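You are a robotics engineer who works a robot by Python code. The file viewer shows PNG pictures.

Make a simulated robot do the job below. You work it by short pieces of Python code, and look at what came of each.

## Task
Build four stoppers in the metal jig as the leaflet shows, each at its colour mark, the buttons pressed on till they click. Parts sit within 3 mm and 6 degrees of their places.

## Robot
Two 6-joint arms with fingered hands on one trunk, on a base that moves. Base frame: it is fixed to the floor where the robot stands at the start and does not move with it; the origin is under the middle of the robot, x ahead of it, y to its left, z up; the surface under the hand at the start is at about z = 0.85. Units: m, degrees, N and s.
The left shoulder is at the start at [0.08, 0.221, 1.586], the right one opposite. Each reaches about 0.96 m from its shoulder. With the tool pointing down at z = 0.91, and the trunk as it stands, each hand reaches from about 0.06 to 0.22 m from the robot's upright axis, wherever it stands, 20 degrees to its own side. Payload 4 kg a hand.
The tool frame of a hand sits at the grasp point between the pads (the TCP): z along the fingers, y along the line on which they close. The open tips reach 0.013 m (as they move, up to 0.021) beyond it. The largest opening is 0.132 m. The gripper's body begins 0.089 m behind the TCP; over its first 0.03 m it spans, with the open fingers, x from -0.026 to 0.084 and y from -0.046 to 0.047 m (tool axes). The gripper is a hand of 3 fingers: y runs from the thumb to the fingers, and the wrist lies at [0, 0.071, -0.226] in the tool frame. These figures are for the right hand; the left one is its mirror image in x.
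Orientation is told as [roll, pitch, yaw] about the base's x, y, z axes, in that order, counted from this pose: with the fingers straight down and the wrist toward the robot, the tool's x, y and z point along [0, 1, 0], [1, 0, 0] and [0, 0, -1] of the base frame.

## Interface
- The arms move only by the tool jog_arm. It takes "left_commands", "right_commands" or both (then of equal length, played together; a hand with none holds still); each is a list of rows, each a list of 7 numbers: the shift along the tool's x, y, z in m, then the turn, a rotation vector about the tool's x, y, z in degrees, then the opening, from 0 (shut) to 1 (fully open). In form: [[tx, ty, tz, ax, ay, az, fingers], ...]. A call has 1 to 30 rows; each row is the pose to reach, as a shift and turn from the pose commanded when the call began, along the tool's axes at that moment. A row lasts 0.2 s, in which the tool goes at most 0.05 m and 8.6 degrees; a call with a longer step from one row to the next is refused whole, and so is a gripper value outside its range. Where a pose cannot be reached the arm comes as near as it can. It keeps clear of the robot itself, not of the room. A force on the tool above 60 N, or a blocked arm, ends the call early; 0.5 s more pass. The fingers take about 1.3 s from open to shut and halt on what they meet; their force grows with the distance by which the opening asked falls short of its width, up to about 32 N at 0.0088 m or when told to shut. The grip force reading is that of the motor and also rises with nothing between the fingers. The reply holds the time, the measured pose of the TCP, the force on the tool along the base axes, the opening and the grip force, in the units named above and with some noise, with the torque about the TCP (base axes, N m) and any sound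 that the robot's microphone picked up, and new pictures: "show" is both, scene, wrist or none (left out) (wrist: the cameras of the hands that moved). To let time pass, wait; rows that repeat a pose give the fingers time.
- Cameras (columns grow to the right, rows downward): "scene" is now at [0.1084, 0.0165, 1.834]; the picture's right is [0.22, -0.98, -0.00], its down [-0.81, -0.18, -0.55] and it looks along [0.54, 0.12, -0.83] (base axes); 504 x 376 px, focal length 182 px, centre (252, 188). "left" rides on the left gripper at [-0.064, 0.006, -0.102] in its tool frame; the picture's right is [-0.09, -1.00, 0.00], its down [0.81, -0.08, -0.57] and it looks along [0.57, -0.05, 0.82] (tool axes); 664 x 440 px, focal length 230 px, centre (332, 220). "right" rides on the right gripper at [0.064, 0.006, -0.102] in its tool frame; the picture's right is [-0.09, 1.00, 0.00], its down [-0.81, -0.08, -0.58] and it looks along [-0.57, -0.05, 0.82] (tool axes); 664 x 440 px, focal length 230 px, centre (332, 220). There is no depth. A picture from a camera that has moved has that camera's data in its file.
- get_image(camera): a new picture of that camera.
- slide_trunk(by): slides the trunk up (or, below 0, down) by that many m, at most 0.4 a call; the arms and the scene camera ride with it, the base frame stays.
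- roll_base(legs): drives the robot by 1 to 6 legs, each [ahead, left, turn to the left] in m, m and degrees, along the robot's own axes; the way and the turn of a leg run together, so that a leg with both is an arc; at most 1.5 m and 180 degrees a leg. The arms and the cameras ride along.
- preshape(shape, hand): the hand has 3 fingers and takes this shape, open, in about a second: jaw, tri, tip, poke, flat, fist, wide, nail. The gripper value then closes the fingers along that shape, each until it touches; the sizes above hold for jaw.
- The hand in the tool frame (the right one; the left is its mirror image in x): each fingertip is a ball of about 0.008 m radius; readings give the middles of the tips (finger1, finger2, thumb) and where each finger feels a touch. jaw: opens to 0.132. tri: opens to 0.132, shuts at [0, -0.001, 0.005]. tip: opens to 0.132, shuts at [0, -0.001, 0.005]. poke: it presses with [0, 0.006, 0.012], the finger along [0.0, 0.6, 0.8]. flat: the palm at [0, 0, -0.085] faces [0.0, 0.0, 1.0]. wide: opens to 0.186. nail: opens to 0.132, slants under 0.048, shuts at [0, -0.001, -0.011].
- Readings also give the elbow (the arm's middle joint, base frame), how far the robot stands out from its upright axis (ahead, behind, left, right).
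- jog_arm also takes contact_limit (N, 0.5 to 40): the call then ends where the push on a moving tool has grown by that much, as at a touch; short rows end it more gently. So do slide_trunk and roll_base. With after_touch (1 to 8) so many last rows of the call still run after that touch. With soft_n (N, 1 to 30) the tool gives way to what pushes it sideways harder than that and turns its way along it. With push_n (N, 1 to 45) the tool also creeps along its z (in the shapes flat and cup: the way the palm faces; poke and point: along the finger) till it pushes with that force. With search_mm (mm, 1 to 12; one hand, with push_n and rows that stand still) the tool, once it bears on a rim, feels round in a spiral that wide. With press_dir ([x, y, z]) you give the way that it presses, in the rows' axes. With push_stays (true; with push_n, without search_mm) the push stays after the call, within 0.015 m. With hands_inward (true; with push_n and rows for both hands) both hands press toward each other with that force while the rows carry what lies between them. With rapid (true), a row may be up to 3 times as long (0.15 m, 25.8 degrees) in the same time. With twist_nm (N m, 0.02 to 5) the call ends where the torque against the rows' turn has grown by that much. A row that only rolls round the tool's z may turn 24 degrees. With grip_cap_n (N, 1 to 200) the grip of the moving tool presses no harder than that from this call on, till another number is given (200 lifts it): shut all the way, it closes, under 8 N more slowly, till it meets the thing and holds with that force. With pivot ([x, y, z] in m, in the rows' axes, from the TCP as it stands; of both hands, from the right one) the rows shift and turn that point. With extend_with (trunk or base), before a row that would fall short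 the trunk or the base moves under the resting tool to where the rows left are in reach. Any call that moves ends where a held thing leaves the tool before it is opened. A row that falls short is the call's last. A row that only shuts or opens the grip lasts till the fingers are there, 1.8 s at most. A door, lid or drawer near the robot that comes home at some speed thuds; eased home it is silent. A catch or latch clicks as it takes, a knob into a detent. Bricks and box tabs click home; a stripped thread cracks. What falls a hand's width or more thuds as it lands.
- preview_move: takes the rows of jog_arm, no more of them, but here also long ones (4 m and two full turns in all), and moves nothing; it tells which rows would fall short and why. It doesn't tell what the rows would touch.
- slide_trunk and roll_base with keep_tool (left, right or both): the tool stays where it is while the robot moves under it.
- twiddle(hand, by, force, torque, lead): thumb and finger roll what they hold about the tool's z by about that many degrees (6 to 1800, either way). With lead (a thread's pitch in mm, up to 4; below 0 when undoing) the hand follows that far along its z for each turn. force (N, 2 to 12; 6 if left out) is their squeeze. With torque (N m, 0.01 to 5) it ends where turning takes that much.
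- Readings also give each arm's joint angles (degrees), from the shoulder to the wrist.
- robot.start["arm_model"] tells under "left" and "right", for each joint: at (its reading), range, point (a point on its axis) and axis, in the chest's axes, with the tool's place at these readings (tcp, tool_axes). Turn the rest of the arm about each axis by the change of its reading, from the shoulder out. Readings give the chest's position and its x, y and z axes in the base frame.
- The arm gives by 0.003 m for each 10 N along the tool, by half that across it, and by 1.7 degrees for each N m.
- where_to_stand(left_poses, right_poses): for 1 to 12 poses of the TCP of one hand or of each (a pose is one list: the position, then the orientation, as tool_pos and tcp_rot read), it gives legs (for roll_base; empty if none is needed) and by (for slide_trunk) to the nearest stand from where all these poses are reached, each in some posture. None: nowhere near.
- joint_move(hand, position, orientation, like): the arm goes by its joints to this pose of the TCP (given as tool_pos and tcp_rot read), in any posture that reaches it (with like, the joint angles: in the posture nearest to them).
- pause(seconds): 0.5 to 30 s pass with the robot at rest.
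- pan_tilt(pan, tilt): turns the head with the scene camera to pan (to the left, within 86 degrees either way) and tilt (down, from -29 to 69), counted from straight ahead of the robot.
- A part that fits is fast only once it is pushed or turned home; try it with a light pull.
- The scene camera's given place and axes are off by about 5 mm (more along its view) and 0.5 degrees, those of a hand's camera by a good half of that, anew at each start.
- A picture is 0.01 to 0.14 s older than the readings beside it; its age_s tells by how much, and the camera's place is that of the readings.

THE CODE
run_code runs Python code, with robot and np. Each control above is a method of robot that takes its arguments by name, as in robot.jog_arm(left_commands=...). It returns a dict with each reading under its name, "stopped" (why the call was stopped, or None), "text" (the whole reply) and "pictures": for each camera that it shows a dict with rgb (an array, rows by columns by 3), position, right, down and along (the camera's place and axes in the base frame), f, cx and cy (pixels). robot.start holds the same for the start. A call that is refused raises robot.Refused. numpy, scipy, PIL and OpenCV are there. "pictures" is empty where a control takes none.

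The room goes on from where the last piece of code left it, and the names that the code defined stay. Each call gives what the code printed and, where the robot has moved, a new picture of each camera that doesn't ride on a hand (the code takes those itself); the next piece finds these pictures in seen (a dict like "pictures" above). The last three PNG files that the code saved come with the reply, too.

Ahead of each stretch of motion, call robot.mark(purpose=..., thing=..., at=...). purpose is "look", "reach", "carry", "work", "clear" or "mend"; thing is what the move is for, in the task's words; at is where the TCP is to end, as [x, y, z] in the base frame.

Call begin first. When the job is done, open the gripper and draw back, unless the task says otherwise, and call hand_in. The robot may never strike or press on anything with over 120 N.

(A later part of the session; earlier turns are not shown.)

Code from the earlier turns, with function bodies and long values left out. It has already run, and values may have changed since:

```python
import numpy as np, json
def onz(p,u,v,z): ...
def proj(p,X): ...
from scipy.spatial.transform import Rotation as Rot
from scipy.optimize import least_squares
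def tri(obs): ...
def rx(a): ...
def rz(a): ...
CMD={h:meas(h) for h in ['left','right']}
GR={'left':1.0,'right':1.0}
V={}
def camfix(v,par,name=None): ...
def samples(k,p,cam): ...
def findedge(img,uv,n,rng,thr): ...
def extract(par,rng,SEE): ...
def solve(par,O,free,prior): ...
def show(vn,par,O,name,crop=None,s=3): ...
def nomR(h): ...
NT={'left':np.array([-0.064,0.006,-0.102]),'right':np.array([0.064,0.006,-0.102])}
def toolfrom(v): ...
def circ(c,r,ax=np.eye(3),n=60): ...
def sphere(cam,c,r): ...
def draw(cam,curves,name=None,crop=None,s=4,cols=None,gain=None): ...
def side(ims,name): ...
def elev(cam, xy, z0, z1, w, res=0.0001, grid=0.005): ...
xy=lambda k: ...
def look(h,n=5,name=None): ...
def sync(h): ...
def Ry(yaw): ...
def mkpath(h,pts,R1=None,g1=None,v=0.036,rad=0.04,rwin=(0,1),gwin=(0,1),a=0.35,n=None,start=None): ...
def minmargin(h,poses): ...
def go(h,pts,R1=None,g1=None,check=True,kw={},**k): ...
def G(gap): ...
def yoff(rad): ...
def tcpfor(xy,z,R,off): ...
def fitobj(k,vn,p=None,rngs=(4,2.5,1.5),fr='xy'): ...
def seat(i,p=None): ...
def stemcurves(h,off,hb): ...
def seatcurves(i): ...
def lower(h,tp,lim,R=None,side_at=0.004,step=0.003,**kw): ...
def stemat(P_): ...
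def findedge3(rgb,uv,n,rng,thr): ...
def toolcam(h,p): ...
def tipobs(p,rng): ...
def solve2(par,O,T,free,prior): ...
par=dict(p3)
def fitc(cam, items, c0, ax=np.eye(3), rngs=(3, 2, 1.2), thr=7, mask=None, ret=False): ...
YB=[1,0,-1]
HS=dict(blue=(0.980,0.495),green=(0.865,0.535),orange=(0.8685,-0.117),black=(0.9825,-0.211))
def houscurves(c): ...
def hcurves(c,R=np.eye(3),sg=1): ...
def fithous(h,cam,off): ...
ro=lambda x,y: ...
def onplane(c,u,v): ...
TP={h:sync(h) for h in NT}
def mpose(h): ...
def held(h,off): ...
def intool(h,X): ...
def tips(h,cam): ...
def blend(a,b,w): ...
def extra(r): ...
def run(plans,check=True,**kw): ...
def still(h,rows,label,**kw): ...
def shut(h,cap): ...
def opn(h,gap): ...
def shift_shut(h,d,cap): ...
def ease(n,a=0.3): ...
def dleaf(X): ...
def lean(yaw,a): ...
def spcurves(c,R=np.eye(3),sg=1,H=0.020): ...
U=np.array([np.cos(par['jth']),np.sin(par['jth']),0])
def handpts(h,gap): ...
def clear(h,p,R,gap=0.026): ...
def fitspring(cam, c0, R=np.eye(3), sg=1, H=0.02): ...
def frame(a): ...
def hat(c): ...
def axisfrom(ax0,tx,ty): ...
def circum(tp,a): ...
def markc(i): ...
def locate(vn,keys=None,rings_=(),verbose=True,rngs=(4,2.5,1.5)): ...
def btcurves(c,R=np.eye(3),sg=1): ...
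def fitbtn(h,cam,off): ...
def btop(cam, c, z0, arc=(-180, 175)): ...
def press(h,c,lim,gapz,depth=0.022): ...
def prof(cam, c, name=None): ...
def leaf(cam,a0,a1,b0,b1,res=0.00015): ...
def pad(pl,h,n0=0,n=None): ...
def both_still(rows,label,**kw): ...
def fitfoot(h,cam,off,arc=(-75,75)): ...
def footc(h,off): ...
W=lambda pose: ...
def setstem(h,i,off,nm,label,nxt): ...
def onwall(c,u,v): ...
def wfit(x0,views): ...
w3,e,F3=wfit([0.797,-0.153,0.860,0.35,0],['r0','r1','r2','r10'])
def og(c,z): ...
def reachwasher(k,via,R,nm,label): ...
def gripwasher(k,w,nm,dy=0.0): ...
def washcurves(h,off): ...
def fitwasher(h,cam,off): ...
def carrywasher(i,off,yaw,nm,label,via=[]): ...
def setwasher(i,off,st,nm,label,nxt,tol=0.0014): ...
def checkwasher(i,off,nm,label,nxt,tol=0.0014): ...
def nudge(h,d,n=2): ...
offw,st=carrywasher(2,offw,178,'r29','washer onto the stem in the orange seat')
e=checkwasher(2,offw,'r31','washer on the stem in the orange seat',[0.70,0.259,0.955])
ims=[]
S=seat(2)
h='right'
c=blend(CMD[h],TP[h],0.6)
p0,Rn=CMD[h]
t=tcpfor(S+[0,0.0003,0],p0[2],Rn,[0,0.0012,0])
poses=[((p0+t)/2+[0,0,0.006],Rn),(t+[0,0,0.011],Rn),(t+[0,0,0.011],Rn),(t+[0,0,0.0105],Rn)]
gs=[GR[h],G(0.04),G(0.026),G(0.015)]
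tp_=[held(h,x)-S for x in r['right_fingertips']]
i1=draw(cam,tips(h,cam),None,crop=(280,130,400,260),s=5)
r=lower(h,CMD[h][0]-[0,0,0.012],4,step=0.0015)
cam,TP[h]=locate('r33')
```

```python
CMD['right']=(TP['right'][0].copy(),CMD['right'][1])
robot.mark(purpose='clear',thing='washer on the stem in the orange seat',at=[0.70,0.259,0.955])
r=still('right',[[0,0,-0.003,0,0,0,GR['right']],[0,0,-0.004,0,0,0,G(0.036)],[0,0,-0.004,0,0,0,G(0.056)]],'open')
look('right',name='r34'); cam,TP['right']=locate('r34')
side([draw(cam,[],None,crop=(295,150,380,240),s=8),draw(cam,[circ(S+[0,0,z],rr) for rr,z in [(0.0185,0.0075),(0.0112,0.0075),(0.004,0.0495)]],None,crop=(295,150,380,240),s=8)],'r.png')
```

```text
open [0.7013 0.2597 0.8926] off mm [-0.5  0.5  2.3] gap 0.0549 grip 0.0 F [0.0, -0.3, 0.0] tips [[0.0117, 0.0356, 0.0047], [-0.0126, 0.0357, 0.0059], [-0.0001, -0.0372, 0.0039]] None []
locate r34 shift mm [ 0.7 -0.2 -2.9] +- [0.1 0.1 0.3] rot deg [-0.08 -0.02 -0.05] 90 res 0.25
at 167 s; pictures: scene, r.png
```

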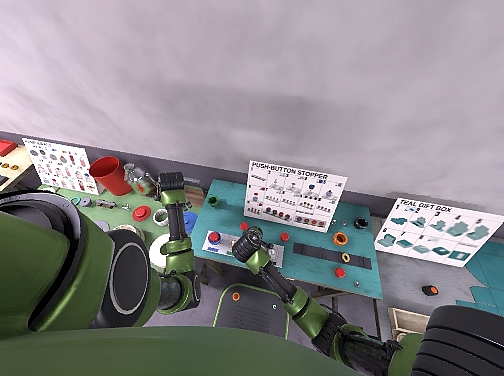

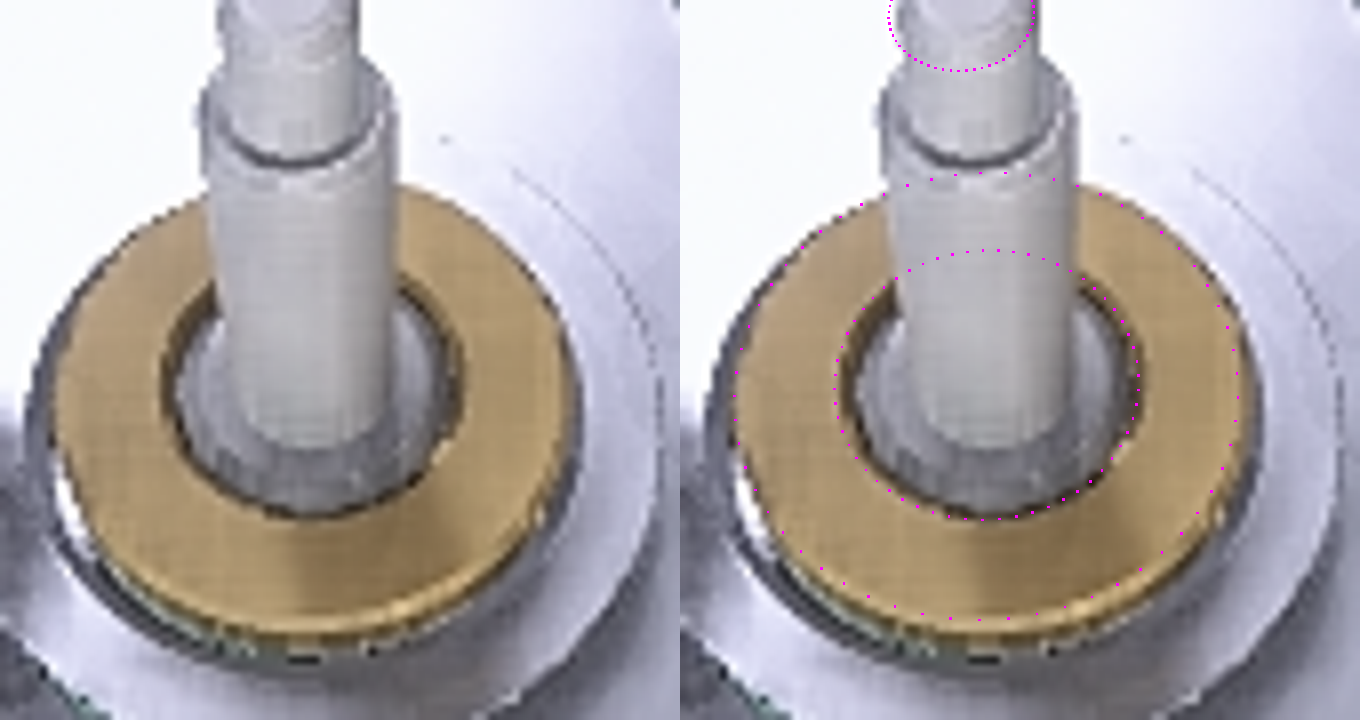

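```python
Vv=np.array([-U[1],U[0],0]); W3c=np.array([0.7977,-0.1547,0])
R3=Ry(96.3)@rx(np.radians(-1.5)); p0=CMD['right'][0]
g1=W3c+Vv*0.0105+[0,0,0.8682]
pr=mkpath('right',[[p0[0],p0[1],0.955],g1+[0,0,0.085],g1+[0,0,0.028]],R3,G(0.063),v=0.036,rad=0.025,rwin=(.15,.92),gwin=(.2,.8),a=0.22)
print(minmargin('right',pr[0]))
robot.mark(purpose='reach',thing='slanted washer for the black stopper',at=g1.tolist())
r=run({'right':pr})
cam=look('right',name='r35')
x,e,F3=wfit(w3,['r35','r27','r10']); print(x,np.degrees(x[3:]),e)
draw(cam,[circ(x[:3]+F3[:,2]*0.002,0.0187,F3)]+tips('right',cam),'r.png',crop=(230,110,434,260),s=5)
```

```text
[33 30 27 26 24 23 22 22 21 21 21 20 20 19 20 23 25 25]
right rows 18 at [ 0.7967 -0.146   0.8966] [-0.21 -1.6  96.34] off mm [ 0.2 -1.8  0.4] F [-0.3, -0.1, -0.9] gap 0.0621 grip 0.0
  t 171.6 stopped: None chest z 1.479 []
[ 0.7969 -0.1537  0.862   0.353   0.0164] [20.224   0.9388] 0.27994822069030056
at 172 s; pictures: scene, r.png
```

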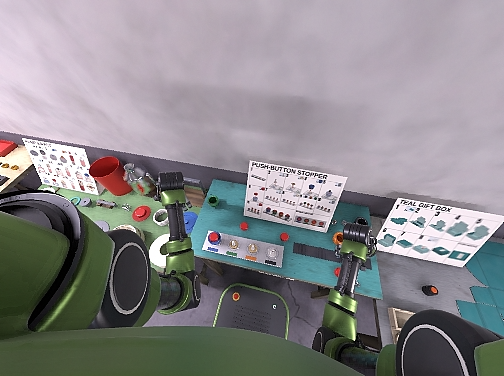

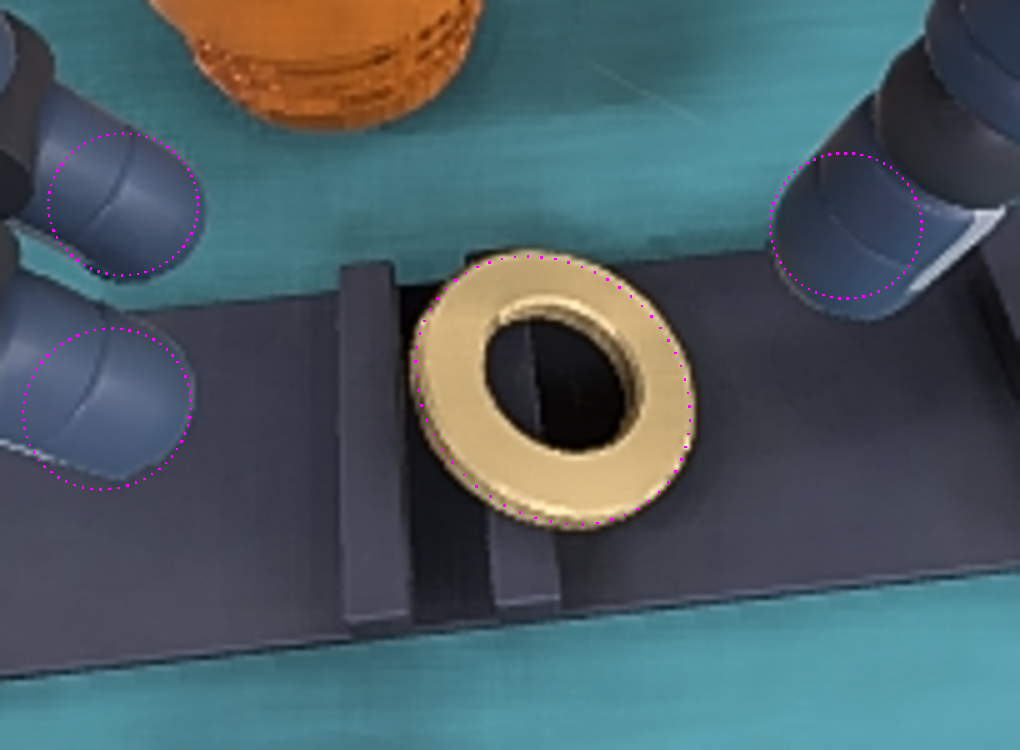

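```python
W3c=np.array([0.7972,-0.1542,0]); CMD['right']=blend(CMD['right'],TP['right'],0.3)
g1=W3c+Vv*0.0105+[0,0,0.8678]
r=go('right',[g1],None,None,v=0.008,kw=dict(contact_limit=2))
cam=look('right',name='r36')
x,e,F3=wfit(x,['r36','r27']); print(x,np.degrees(x[3:]),e)
print([(held('right',t)-x[:3])@np.stack([U,Vv,[0,0,1]],1) for t in r['right_fingertips']])
draw(cam,[circ(x[:3]+F3[:,2]*0.002,0.0187,F3)]+tips('right',cam),'r.png',crop=(230,130,434,280),s=5)
```

```text
right rows 6 at [ 0.7946 -0.1428  0.868 ] [-0.16 -1.54 96.3 ] off mm [-1.5  1.   0.2] F [-0.2, -0.3, 1.5] gap 0.0621 grip 0.1
  t 173.4 stopped: None chest z 1.479 ['right_touch: [-, -, [0.0041, -0.0441, 0.0142]]']
[ 0.7959 -0.154   0.8616  0.3262  0.0698] [18.6872  3.9992] 0.570454468202164
[array([-0.0125,  0.0501,  0.0017]), array([0.0122, 0.0506, 0.0027]), array([ 0.0008, -0.0291,  0.0014])]
at 173 s; pictures: scene, r.png
```

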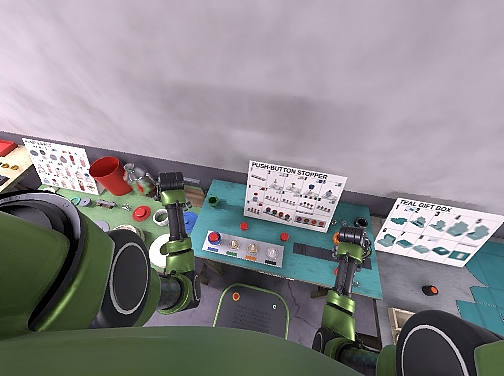

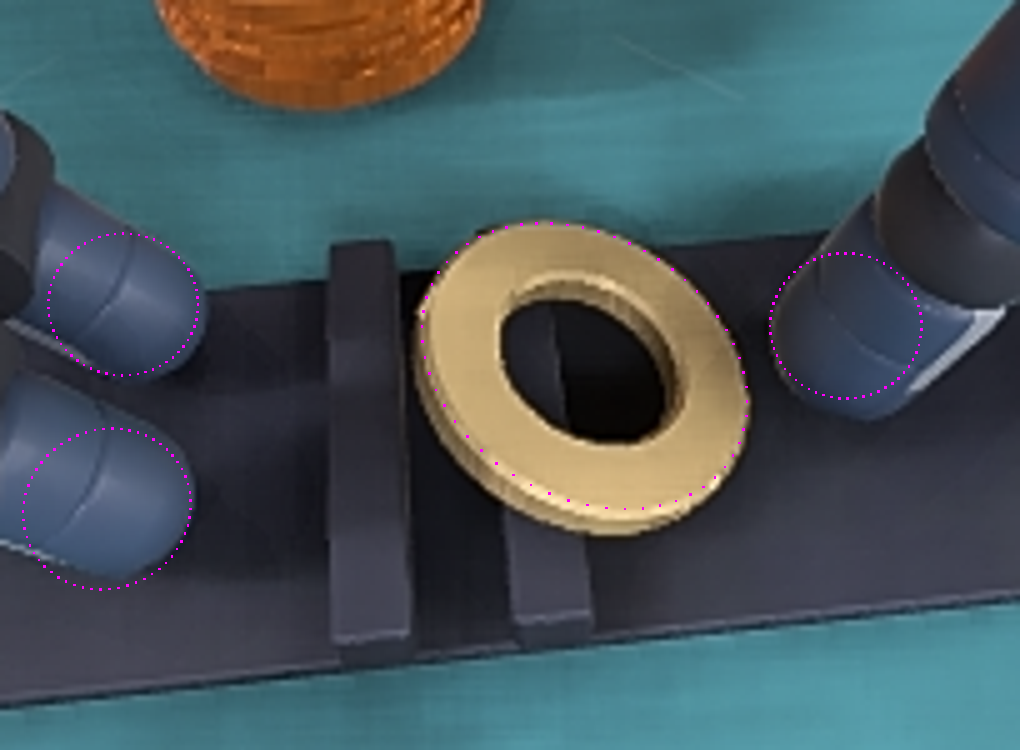

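```python
p0,Rn=CMD['right']
robot.mark(purpose='work',thing='slanted washer, pushed level onto its rails',at=(p0+Vv*0.0025).tolist())
vs=[0.001,0.003,0.0055,0.0075,0.008,0.0055,0.003,0.0025]; gs=[G(g) for g in (0.059,0.055,0.052,0.050,0.050,0.050,0.050,0.050)]
r=run({'right':([(p0+Vv*v+[0,0,0.0005],Rn) for v in vs],gs)},contact_limit=6)
cam=look('right',name='r37')
draw(cam,tips('right',cam),'r.png',crop=(230,130,434,280),s=5)
```

```text
right rows 8 at [ 0.795 -0.14   0.869] [-0.21 -1.52 96.38] off mm [-0.5  1.1  0.7] F [-0.9, 0.7, -1.3] gap 0.0499 grip 0.0
  t 175.3 stopped: None chest z 1.479 []
at 175 s; pictures: scene, r.png
```

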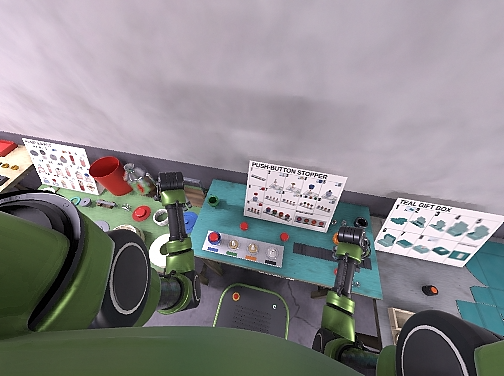

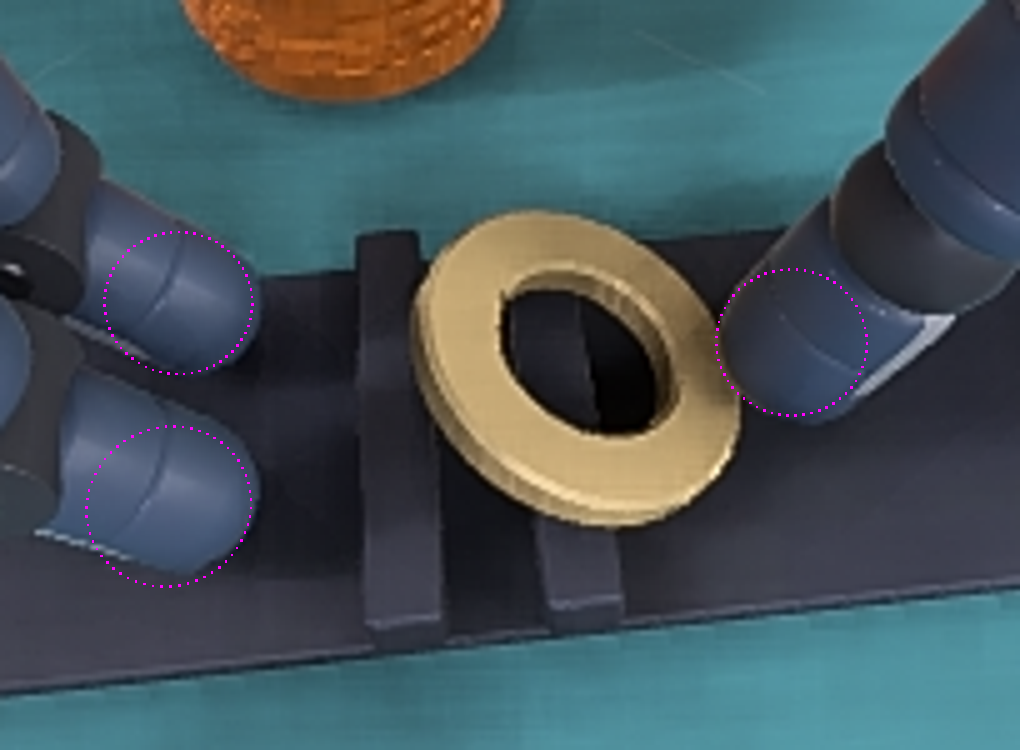

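```python
def wfit1(x0,vn,zc=None):
    x=np.array(x0,float); cam=camfix(V[vn],par); FR=lambda x: Rot.from_rotvec([x[3],x[4],0]).as_matrix()
    for rng in (5,3,2,1.5):
        t=np.linspace(0,2*np.pi,180,endpoint=False); L=np.concatenate([np.stack([0.0191*np.cos(t),0.0191*np.sin(t),0*t+z],1) for z in (-0.0021,0.0021)])
        uv=proj(cam,x[:3]+L@FR(x).T); th=np.linspace(0,2*np.pi,60,endpoint=False); n=np.stack([np.cos(th),np.sin(th)],1); j=np.argmax(uv@n.T,0)
        pt,ok=findedge(cam['rgb'].astype(float)@[1,0,-1.],uv[j],n,rng,6); L=L[j][ok]; pt=pt[ok]; n=n[ok]
        s=least_squares(lambda x: np.r_[((pt-proj(cam,x[:3]+L@FR(x).T))*n).sum(1),(x[2]-x0[2])*1000],x,x_scale=[1e-3]*3+[.05]*2,loss='soft_l1',f_scale=.4); x=s.x
    return x,np.median(abs(s.fun)),FR(x)
xa,e,_=wfit1([0.796,-0.154,0.861,0.35,0.03],'r36'); xb,e2,F3=wfit1([0.7955,-0.150,0.862,0.42,0.04],'r37')
print(xa,np.degrees(xa[3:]),e); print(xb,np.degrees(xb[3:]),e2)
M3=np.stack([U,Vv,[0,0,1]],1); print([(held('right',t)-xb[:3])@M3 for t in r['right_fingertips']])
# rail edges in this view
print([ (onz(cam,434-a/5,280-b/5,0.8605)-xb[:3])@M3 for a,b in [(622,597),(550,602),(443,617),(366,622)]])
```

```text
[ 0.7962 -0.1542  0.8605  0.363   0.0407] [20.7987  2.334 ] 0.12647441942871934
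[ 0.7972 -0.1511  0.8625  0.4371  0.0425] [25.0419  2.4373] 0.12001874897623359
[array([-0.0136,  0.0439,  0.0013]), array([0.0108, 0.0443, 0.0027]), array([-0.0013, -0.0229,  0.0013])]
[array([-0.0267, -0.0005, -0.002 ]), array([-0.0265,  0.0066, -0.002 ]), array([-0.0269,  0.0172, -0.002 ]), array([-0.0266,  0.0248, -0.002 ])]
at 175 s; pictures: none, as the robot has not moved
```

```python
p0,Rn=CMD['right']
vz=[(0.002,0),(0.0045,0),(0.0065,0),(0.0075,0.001),(0.008,0.0035),(0.008,0.007),(0.007,0.011),(0.003,0.013),(-0.001,0.013)]
gs=[GR['right']]*7+[G(0.053),G(0.056)]
r=run({'right':([(p0+Vv*v+[0,0,z],Rn) for v,z in vz],gs)},contact_limit=6)
cam=look('right',name='r38')
xb,e2,F3=wfit1([0.7965,-0.145,0.8625,0.0,0.0],'r38'); print(xb,np.degrees(xb[3:]),e2)
print([(held('right',t)-xb[:3])@M3 for t in r['right_fingertips']])
draw(cam,tips('right',cam)+[circ(xb[:3]+F3[:,2]*0.002,0.0187,F3)],'r.png',crop=(230,130,434,280),s=5)
```

```text
right rows 9 at [ 0.795  -0.1413  0.8822] [-0.19 -1.59 96.24] off mm [-0.6  0.7  0.8] F [-0.2, 0.4, -0.3] gap 0.0549 grip 0.0
  t 177.5 stopped: None chest z 1.479 []
[ 0.7946 -0.1452  0.8623  0.0269  0.006 ] [1.5429 0.3431] 0.12210642903705997
[array([-0.0116,  0.0392,  0.016 ]), array([0.0132, 0.0388, 0.0154]), array([-0.0004, -0.0331,  0.0144])]
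at 178 s; pictures: scene, r.png
```

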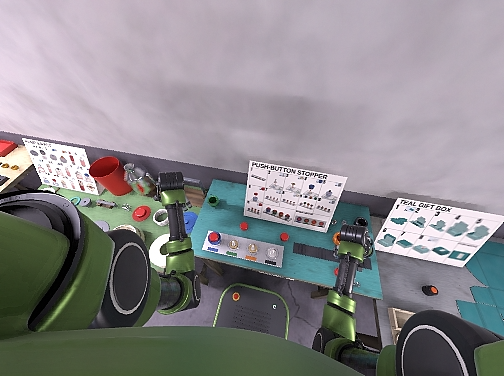

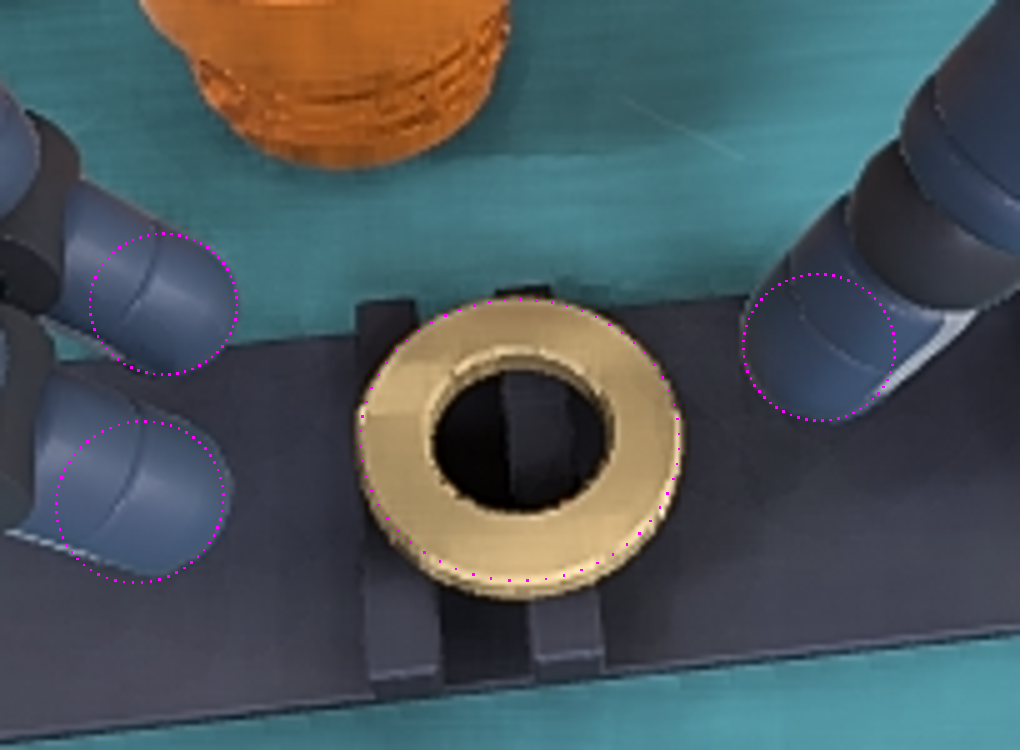

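```python
CMD['right']=blend(CMD['right'],TP['right'],0.3)
gp=np.r_[xb[:2],0.8684]+Vv*0.0042
robot.mark(purpose='reach',thing='washer for the black stopper',at=gp.tolist())
r=go('right',[gp],None,None,v=0.006,kw=dict(contact_limit=3))
cam=look('right',name='r39'); xc,e2,F3=wfit1(xb,'r39'); o=intool('right',xc[:3]); print(o,np.degrees(xc[3:]))
kw=dict(crop=(250,150,410,270),s=4); i1=draw(cam,tips('right',cam),None,**kw)
if abs(o[0])<0.0025 and -0.007<o[1]<-0.002 and np.abs(np.degrees(xc[3:])).max()<5:
    r=shut('right',8); cam=look('right',name='r40'); f=fitwasher('right',cam,np.array([0,-0.0005,0.0055])); print(f); offw=f[0]
side([i1,draw(cam,washcurves('right',offw)+tips('right',cam),None,**kw)],'r.png')
```

```text
right rows 4 at [ 0.7948 -0.139   0.8695] [-0.22 -1.56 96.37] off mm [0.6 2.  1.1] F [0.4, -0.3, 0.6] gap 0.0549 grip 0.0
  t 178.6 stopped: None chest z 1.479 ['right_touch: [-, -, [0.0017, -0.0403, 0.0144]]']
[-0.0009 -0.0053  0.0067] [ 1.0132 -0.3075]
shut [ 0.7947 -0.1389  0.869 ] off mm [0.4 1.8 0.5] gap 0.0313 grip 7.6 F [0.3, 0.2, -0.4] tips [[0.0116, 0.0223, 0.005], [-0.0117, 0.0228, 0.0046], [-0.0002, -0.0246, 0.0036]] None ['right_touch: [[0.0091, 0.0162, 0.0054], [-0.0075, 0.0181, 0.0055], [-0.0013, -0.0177, 0.0039]]']
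(array([-0.0015, -0.0006,  0.0055]), 83, 0.49)
at 181 s; pictures: scene, r.png
```

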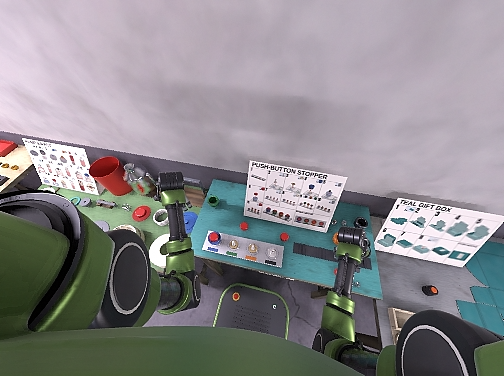

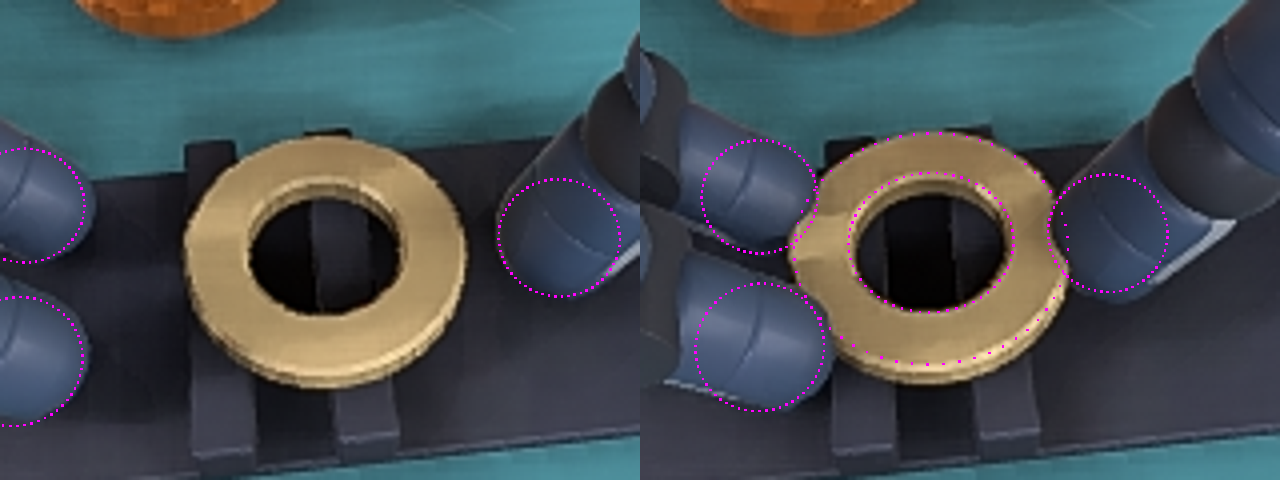

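```python
def carrywasher2(i,off,R2,nm,label):
    S=seat(i); hp=tcpfor(S,S[2]+0.05+0.011,R2,off); p0=CMD['right'][0]
    robot.mark(purpose='carry',thing=label,at=[hp[0],hp[1],0.883])
    pr=mkpath('right',[[p0[0],p0[1],0.945],[hp[0],hp[1],0.958],hp],R2,v=0.034,rad=0.025,rwin=(.05,.93),a=0.22)
    print(minmargin('right',pr[0]),min(clear('right',p,R_,.05).min() for p,R_ in pr[0]))
    r=run({'right':pr})
    look('right',name=nm); cam,TP['right']=locate(nm)
    f=fitwasher('right',cam,off); st=fitc(cam,[(0.0191,0.0028,-80,80,[1,1,1])],S)
    print(f,'washer-seat',held('right',f[0])-S,'stem-seat',st[0]-S,st[1:],'cmd-true',CMD['right'][0]-TP['right'][0])
    draw(cam,washcurves('right',f[0])+stemat(S)+seatcurves(i),'r.png',crop=(240,100,424,280),s=5,cols=[(255,0,255)]*2+[(0,255,0)]*2+[(255,0,0)]*2)
    return f[0],st[0]
offw,st=carrywasher2(3,offw,Ry(168)@rx(np.radians(-1.2)),'r41','washer onto the stem in the black seat')
```

```text
[27 26 25 25 24 23 21 21 21 21 22 23 26 28 28] 91
right rows 15 at [0.7075 0.1665 0.9316] [  0.04  -1.28 167.83] off mm [-1.  -1.4  1.5] F [0.3, 0.8, 0.1] gap 0.0309 grip 7.8
  t 184.0 stopped: None chest z 1.479 ['right_touch: [[0.0094, 0.0153, 0.0051], [-0.009, 0.0186, 0.0054], [-0.0009, -0.0171, 0.0043]]']
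locate r41 shift mm [ 0.8  0.9 -2.5] +- [0.2 0.3 0.7] rot deg [-0.03 -0.01 -0.02] 52 res 0.13
(array([-0.0018, -0.0006,  0.0055]), 86, 0.31) washer-seat [-0.0003 -0.0002  0.06  ] stem-seat [-0.0004  0.0003  0.    ] (33, 0.21) cmd-true [0.0001 0.0003 0.0013]
at 184 s; pictures: scene, r.png
```

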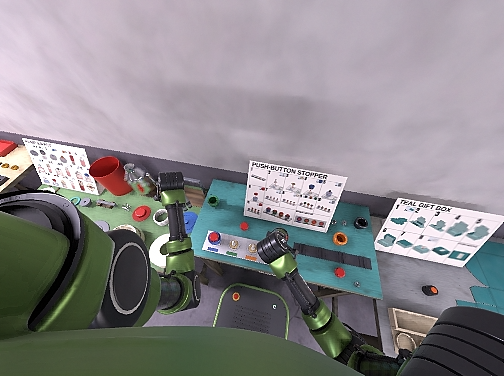

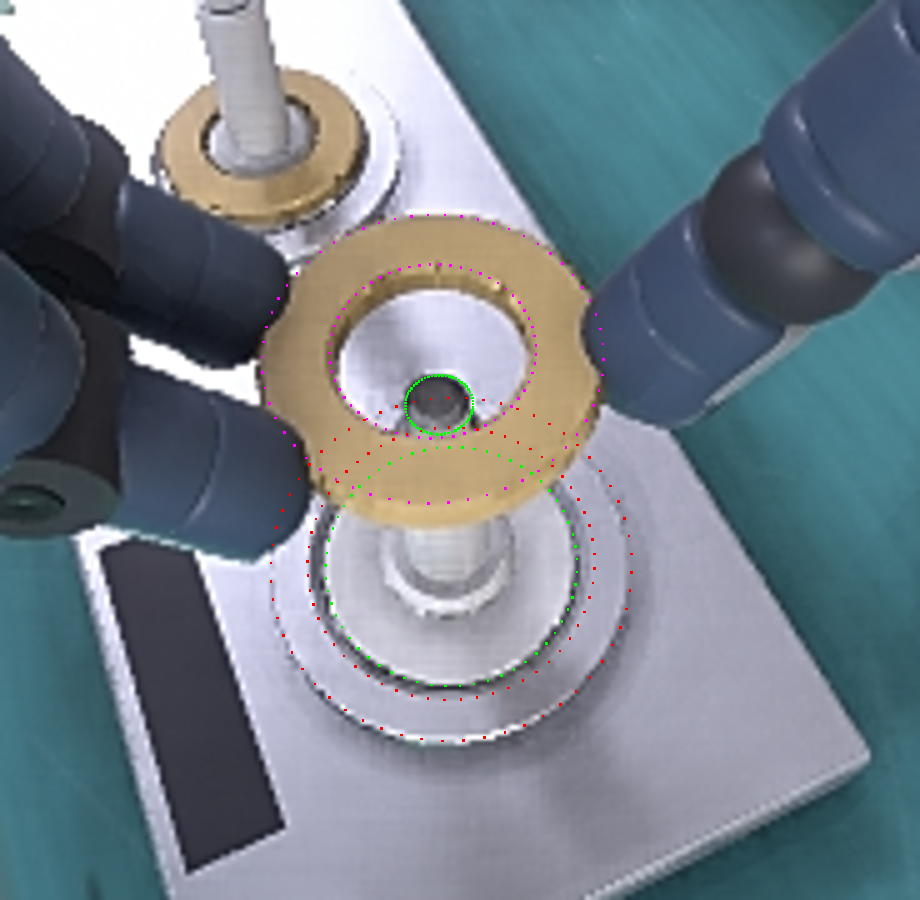

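```python
S=seat(3); aim=st+[-0.0008,0.0009,0]
e=setwasher(3,offw,2*aim-S,'r42','washer on the stem in the black seat',[0.71,0.169,0.955],tol=0.0010)
```

```text
right rows 11 at [0.7093 0.1698 0.8835] [  0.03  -1.29 167.79] off mm [ 1.9  1.  -0.8] F [0.4, 1.0, -0.9] gap 0.0289 grip 7.9
  t 186.7 stopped: None chest z 1.479 ['right_touch: [[0.0092, 0.016, 0.0053], [-0.0085, 0.0187, 0.0049], [-0.0013, -0.0173, 0.0048]]']
locate r42a shift mm [-0.3 -0.5 -2. ] +- [0.2 0.3 0.6] rot deg [-0.01 -0.01  0.01] 26 res 0.11
(array([-0.0014, -0.0008,  0.0055]), 64, 0.19) disc [-0.0005  0.0002  0.    ] tip [-0.0005 -0.0001  0.    ] washer-stem [0.001  0.0016 0.0124]
at 187 s; pictures: scene, r.png
```

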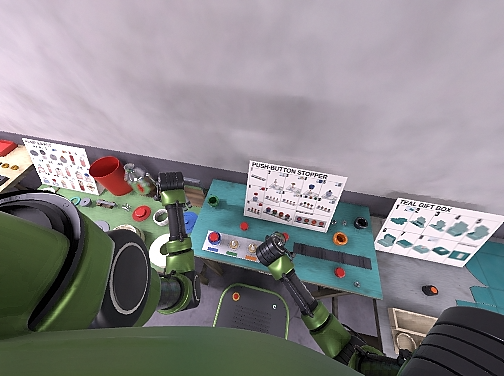

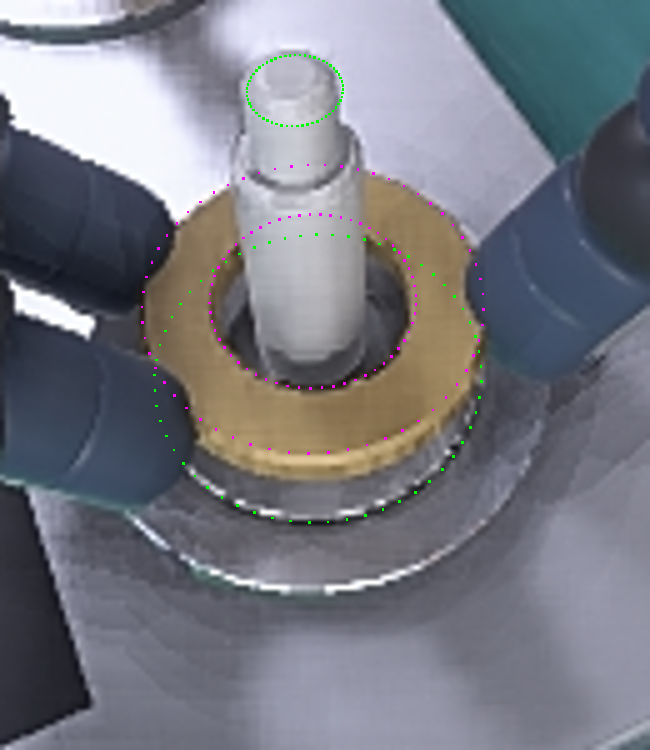

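```python
offw=np.array([-0.0015,-0.0007,0.0055])
r=nudge('right',[-0.0005,-0.0008,0.0002])
e=checkwasher(3,offw,'r43','washer on the stem in the black seat',[0.71,0.169,0.955],tol=0.0011)
```

```text
right rows 2 at [0.7084 0.1679 0.8844] [  0.08  -1.39 167.85] off mm [ 1.2 -0.3  0.1] F [1.4, 0.1, -0.5] gap 0.0288 grip 7.5
  t 187.4 stopped: None chest z 1.479 ['right_touch: [[0.0089, 0.0162, 0.0055], [-0.0075, 0.0182, 0.0047], [-0.0001, -0.018, 0.0047]]']
locate r43a shift mm [-0.2  0.3 -2.5] +- [0.2 0.3 0.6] rot deg [-0.01 -0.01 -0.03] 29 res 0.18
(array([-0.0014, -0.0009,  0.0055]), 65, 0.29) disc [-0.0004  0.0002  0.    ] tip [-0.0003 -0.0002  0.    ] washer-stem [0.     0.0003 0.0129]
open [0.7085 0.168  0.8844] off mm [ 1.1 -0.1  0.1] gap 0.0512 grip 0.0 F [-0.3, -0.1, 0.1] tips [[0.0117, 0.0337, 0.0046], [-0.0119, 0.0345, 0.0049], [-0.0003, -0.035, 0.0053]] None []
locate r43b shift mm [-0.2  0.2 -2.4] +- [0.1 0.2 0.4] rot deg [ 0.   -0.01 -0.07] 53 res 0.23
at 189 s; pictures: scene, r.png
```

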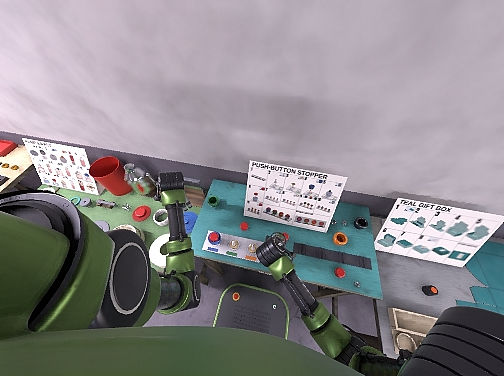

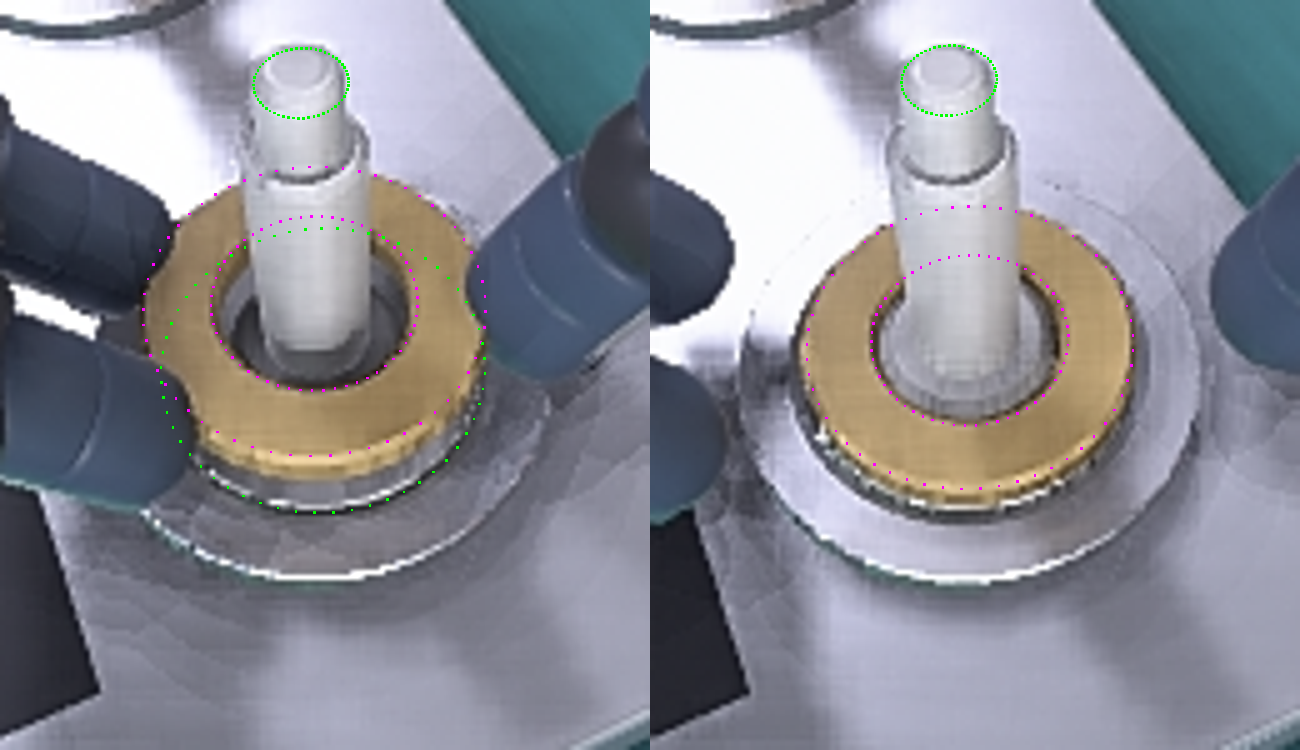

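```python
C={vn:camfix(V[vn],par) for vn in ['l1','l2','l9','r0','r1','r2','r10']}
fr=tri([(C['l1'],*ro(232,600)),(C['l2'],*ro(78,538)),(C['l9'],*ro(640,279))]); print('frame corner',fr)
print([fitc(C[vn],[(0.0205,0.038,0,355)],[0.868,-0.117,par['zt']])[0][:2] for vn in ['r0','r1','r2','r10']])
print([fitc(C[vn],[(0.0205,0.038,0,355)],[0.984,-0.211,par['zt']])[0][:2] for vn in ['r0','r1']])
HS['green']=(0.8655,0.536); HS['orange']=(0.869,-0.117)
mpose('left'); CMD['left']=blend(CMD['left'],TP['left'],0.4)
p0=CMD['right'][0]; RO=Ry(120); RG_=Ry(-120)
go_=tcpfor(HS['orange'],par['zt']+0.0355,RO,[0,0,0]); gg=tcpfor(HS['green'],par['zt']+0.035,RG_,[0,0.0003,0])
pr=mkpath('right',[[p0[0],p0[1],0.955],go_+[0,0,0.08],go_+[0,0,0.035]],RO,G(0.076),v=0.036,rad=0.025,rwin=(.15,.92),gwin=(.2,.8),a=0.22)
pl=mkpath('left',[gg+[0,0,0.085],gg+[0,0,0.035]],RG_,G(0.076),n=10,rad=0.03); pl=pad(pl,'left',len(pr[0])-10)
H,_,_=handpts('left',0.076); print('frame clearance',min((np.linalg.norm(p+H[:,:3]@R.T-fr[0],axis=1)-H[:,3]).min() for p,R in pl[0]+[(gg,RG_)]))
print(minmargin('right',pr[0]),min(clear('right',p,R_,.076).min() for p,R_ in pr[0]),clear('right',go_,RO,0.076))
robot.mark(purpose='reach',thing='green and orange housings',at=gg.tolist())
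r=run({'left':pl,'right':pr})
cl=look('left',name='l40'); cr=look('right',name='r44')
hg=fitc(cl,[(0.0205,0.038,0,355)],[*HS['green'],par['zt']]); ho=fitc(cr,[(0.0205,0.038,0,355)],[*HS['orange'],par['zt']]); print(hg,ho)
side([draw(cl,hcurves(hg[0])+tips('left',cl),None,crop=(220,90,440,260),s=3),draw(cr,hcurves(ho[0])+tips('right',cr),None,crop=(220,90,440,260),s=3)],'l.png')
```

```text
frame corner (array([0.956 , 0.6594, 0.8867]), [[1.2, 0.5], [-1.6, -1.3], [-0.3, 0.4]])
[array([ 0.8685, -0.1169]), array([ 0.869 , -0.1182]), array([ 0.8699, -0.1185]), array([ 0.8686, -0.1168])]
[array([ 0.9831, -0.2105]), array([ 0.983 , -0.2116])]
frame clearance 0.08640391965050896
[34 30 25 23 23 23 23 24 25 27 28 28 31 33 33] 54 [ 38  75  77 195 187 187]
left rows 15 at [0.8646 0.5346 0.9217] [   0.47    0.02 -120.46] off mm [-1.1 -1.6 -0.1] F [1.1, -0.5, -0.1] gap 0.0745 grip 0.0
right rows 15 at [ 0.8674 -0.1157  0.9217] [  0.25   0.04 120.1 ] off mm [-1.6  1.3 -0.6] F [-0.1, 0.5, -0.7] gap 0.0746 grip 0.1
  t 192.8 stopped: None chest z 1.4772 []
(array([0.8645, 0.5368, 0.8518]), 56, 0.23) (array([ 0.8696, -0.1168,  0.8518]), 62, 0.19)
at 193 s; pictures: scene, l.png
```

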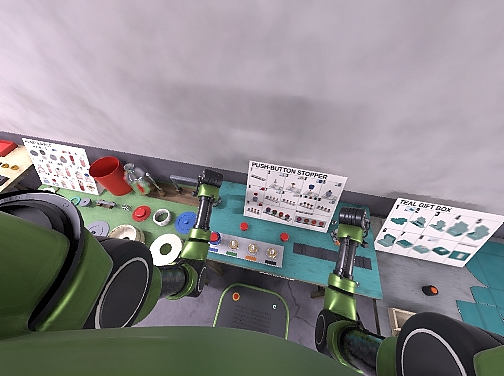

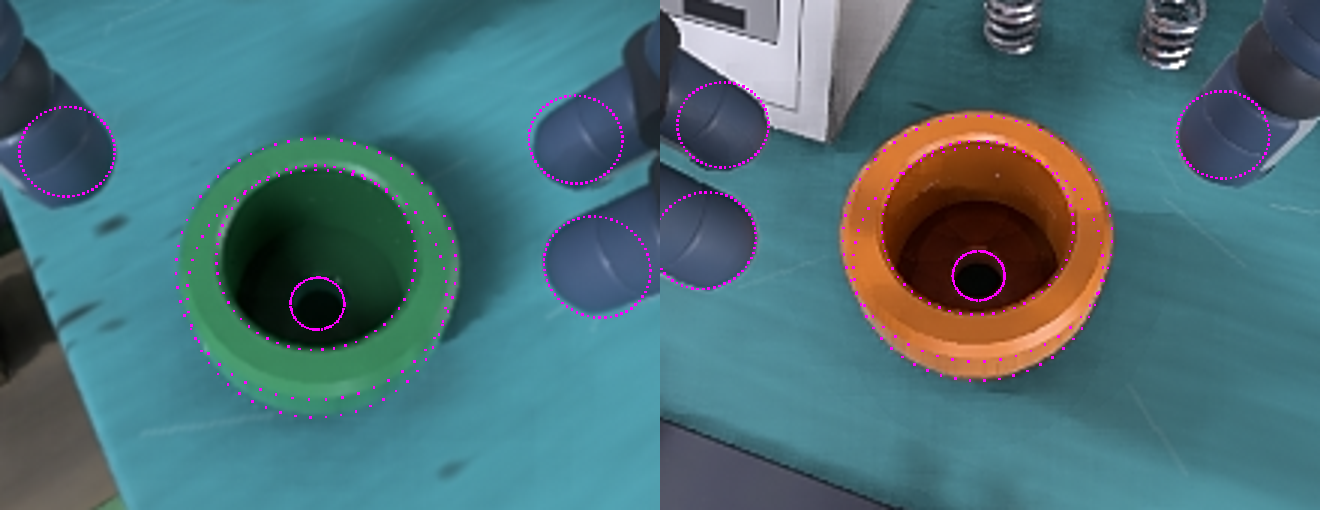

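```python
for h in NT: CMD[h]=blend(CMD[h],TP[h],0.25)
cg=(hg[0][:2]+HS['green'])/2; co=(ho[0][:2]+HS['orange'])/2
gg=tcpfor(cg,par['zt']+0.035,CMD['left'][1],[0,0.0005,0]); go_=tcpfor(co,par['zt']+0.036,CMD['right'][1],[0,0,0])
r=run({'left':mkpath('left',[gg],None,G(0.069),n=5),'right':mkpath('right',[go_],None,G(0.069),n=5)})
def hfit(h,nm,c):
    cam=look(h,name=nm); f=fitc(cam,[(0.0205,0.038,0,355)],[*c[:2],par['zt']]); o=intool(h,f[0]); print(h,f,o); return cam,f[0],o
cl,a,ol=hfit('left','l41',cg); cr,b,orr=hfit('right','r45',co)
if np.abs(ol[:2]).max()<0.003 and np.abs(orr[:2]).max()<0.003:
    r=both_still({'left':[[0]*7],'right':[[0]*7]},'shut',grip_cap_n=10)
    cl,a,ol=hfit('left','l42',a); cr,b,orr=hfit('right','r46',b)
side([draw(cl,hcurves(a)+tips('left',cl),None,crop=(240,130,420,290),s=4),draw(cr,hcurves(b)+tips('right',cr),None,crop=(240,130,420,290),s=4)],'l.png')
```

```text
left rows 5 at [0.8662 0.5371 0.8874] [   0.44    0.01 -120.46] off mm [1.  0.2 0.6] F [-0.4, 0.5, -0.9] gap 0.0687 grip 0.0
right rows 5 at [ 0.8689 -0.118   0.8873] [  0.17   0.1  120.11] off mm [-0.4 -1.1 -0.5] F [-0.3, 0.4, 0.4] gap 0.0689 grip 0.1
  t 194.2 stopped: None chest z 1.4772 []
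left (array([0.865 , 0.5367, 0.8518]), 67, 0.23) [-0.0011  0.0009  0.0356]
right (array([ 0.8706, -0.1179,  0.8518]), 63, 0.26) [-0.0017 -0.0007  0.0355]
shut left [0.866  0.5367 0.8874] gap 0.0514 grip 9.9 F [0.1, -0.4, -0.4] tips [[-0.0122, 0.0339, 0.0047], [0.0121, 0.0338, 0.0046], [-0.0002, -0.0339, 0.0045]]
shut right [ 0.8689 -0.118   0.8875] gap 0.0506 grip 9.7 F [-0.1, 0.1, -0.2] tips [[0.0124, 0.0327, 0.0046], [-0.0121, 0.0336, 0.0053], [-0.0002, -0.0339, 0.0045]]
None ['left_touch: [[-0.0105, 0.0282, 0.0051], [0.0077, 0.0295, 0.0049], [0.0001, -0.0265, 0.004]]', 'right_touch: [[0.0101, 0.0282, 0.0046], [-0.0103, 0.0296, 0.0052], [-0.0007, -0.0266, 0.0038]]']
left (array([0.8648, 0.5361, 0.8518]), 66, 0.15) [-0.001   0.0012  0.0356]
right (array([ 0.8706, -0.1172,  0.8518]), 63, 0.24) [-0.002  -0.0002  0.0357]
at 196 s; pictures: scene, l.png
```

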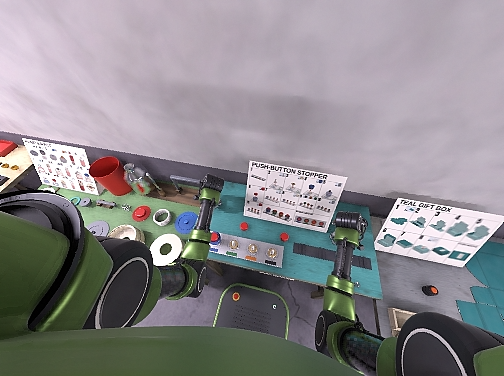

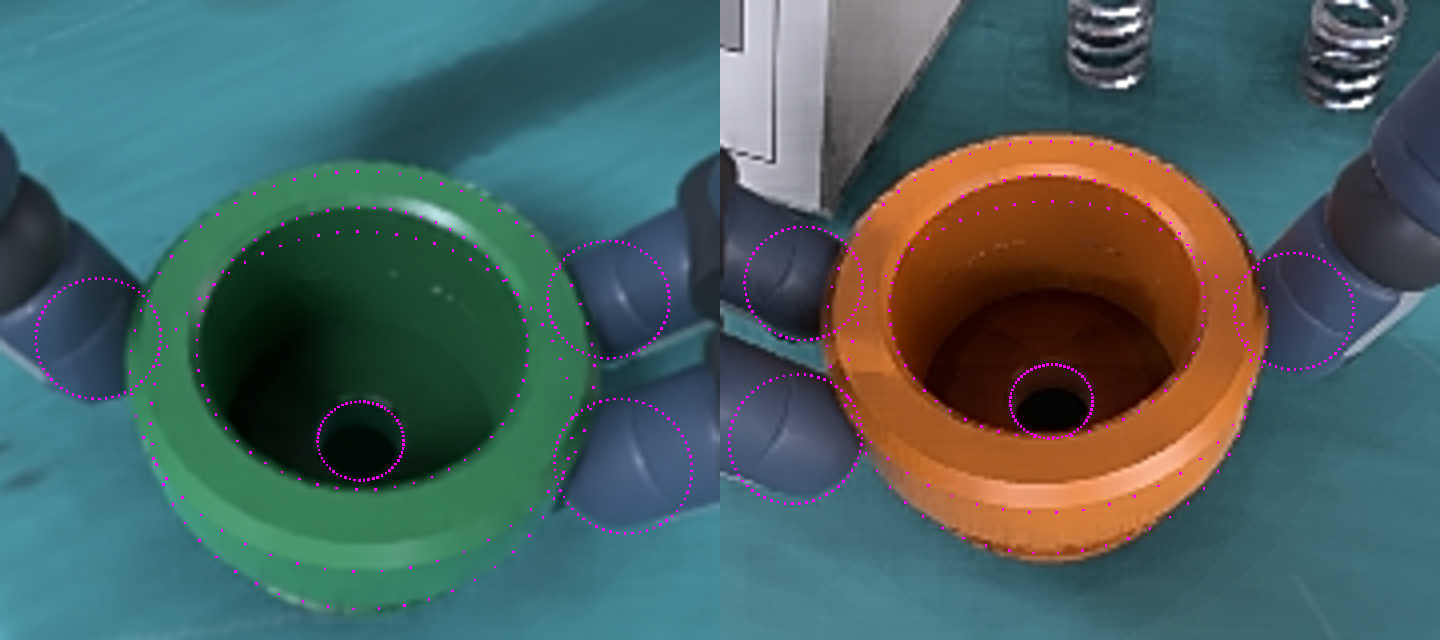

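```python
def fithous(h,cam,off):
    R=TP[h][1]; c,n,e=fitc(cam,[(0.0205,-0.0385,0,355)],held(h,off),R); return intool(h,c),n,e
def carryhous(h,i,off,dyaw,nm,label,via=[],both=None):
    S=seat(i); p0,Rn=CMD[h]; R2=rz(np.radians(dyaw))@Rn; hp=tcpfor(S,S[2]+0.05+0.008,R2,off)
    robot.mark(purpose='carry',thing=label,at=(hp-[0,0,0.05]).tolist())
    pl=mkpath(h,[[p0[0],p0[1],0.965]]+via+[[hp[0],hp[1],0.982],hp],R2,v=0.034,rad=0.03,rwin=(.12,.9),a=0.24)
    print(minmargin(h,pl[0]),min(clear(h,p,R_,.052).min() for p,R_ in pl[0]))
    plans={h:pl}
    if both: plans.update(both); plans[h]=pad(pl,h,2)
    r=run(plans)
    look(h,name=nm); cam,TP[h]=locate(nm)
    f=fithous(h,cam,off); st=fitc(cam,[(0.019,0.0045,-55,55,YB)],S)
    print(f,'housing-seat',held(h,f[0])-S,'washer-seat',st[0]-S,st[1:],'cmd-true',CMD[h][0]-TP[h][0])
    draw(cam,hcurves(held(h,f[0]),TP[h][1],-1)+[circ(S+[0,0,0.0495],0.004),circ(S+[0,0,0.04],0.006)]+seatcurves(i),h[0]+'.png',cols=[(255,0,255)]*4+[(0,255,0)]*2+[(255,0,0)]*2,crop=(260,110,400,280),s=6)
    return f[0],st[0]
ol=np.array([-0.0013,0.0012,0.0351])
ol,st=carryhous('left',1,ol,-18,'l43','green housing onto its stem')
```

```text
[43 40 37 34 33 29 24 21 18 15 15 17 17] 112
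left rows 13 at [0.6927 0.348  0.9571] [   0.36    0.07 -138.2 ] off mm [ 1.4 -0.4  0.5] F [0.4, 0.7, 0.2] gap 0.0516 grip 10.3
  t 199.0 stopped: None chest z 1.477 ['left_touch: [[-0.0106, 0.0291, 0.0052], [0.0093, 0.0292, 0.0049], [0.0009, -0.0271, 0.0042]]', 'right_touch: [[0.0097, 0.0278, 0.0048], [-0.0102, 0.0297, 0.0048], [-0.0009, -0.0286, 0.0037]]']
locate l43 shift mm [-1.3 -0.5 -0.9] +- [0.2 0.2 0.7] rot deg [0.   0.01 0.02] 41 res 0.1
(array([-0.0012,  0.001 ,  0.0351]), 56, 0.38) housing-seat [ 0.0005 -0.0009  0.0576] washer-seat [-0.0005 -0.0002  0.    ] (23, 0.06) cmd-true [0.0001 0.0009 0.0004]
at 199 s; pictures: scene, l.png
```

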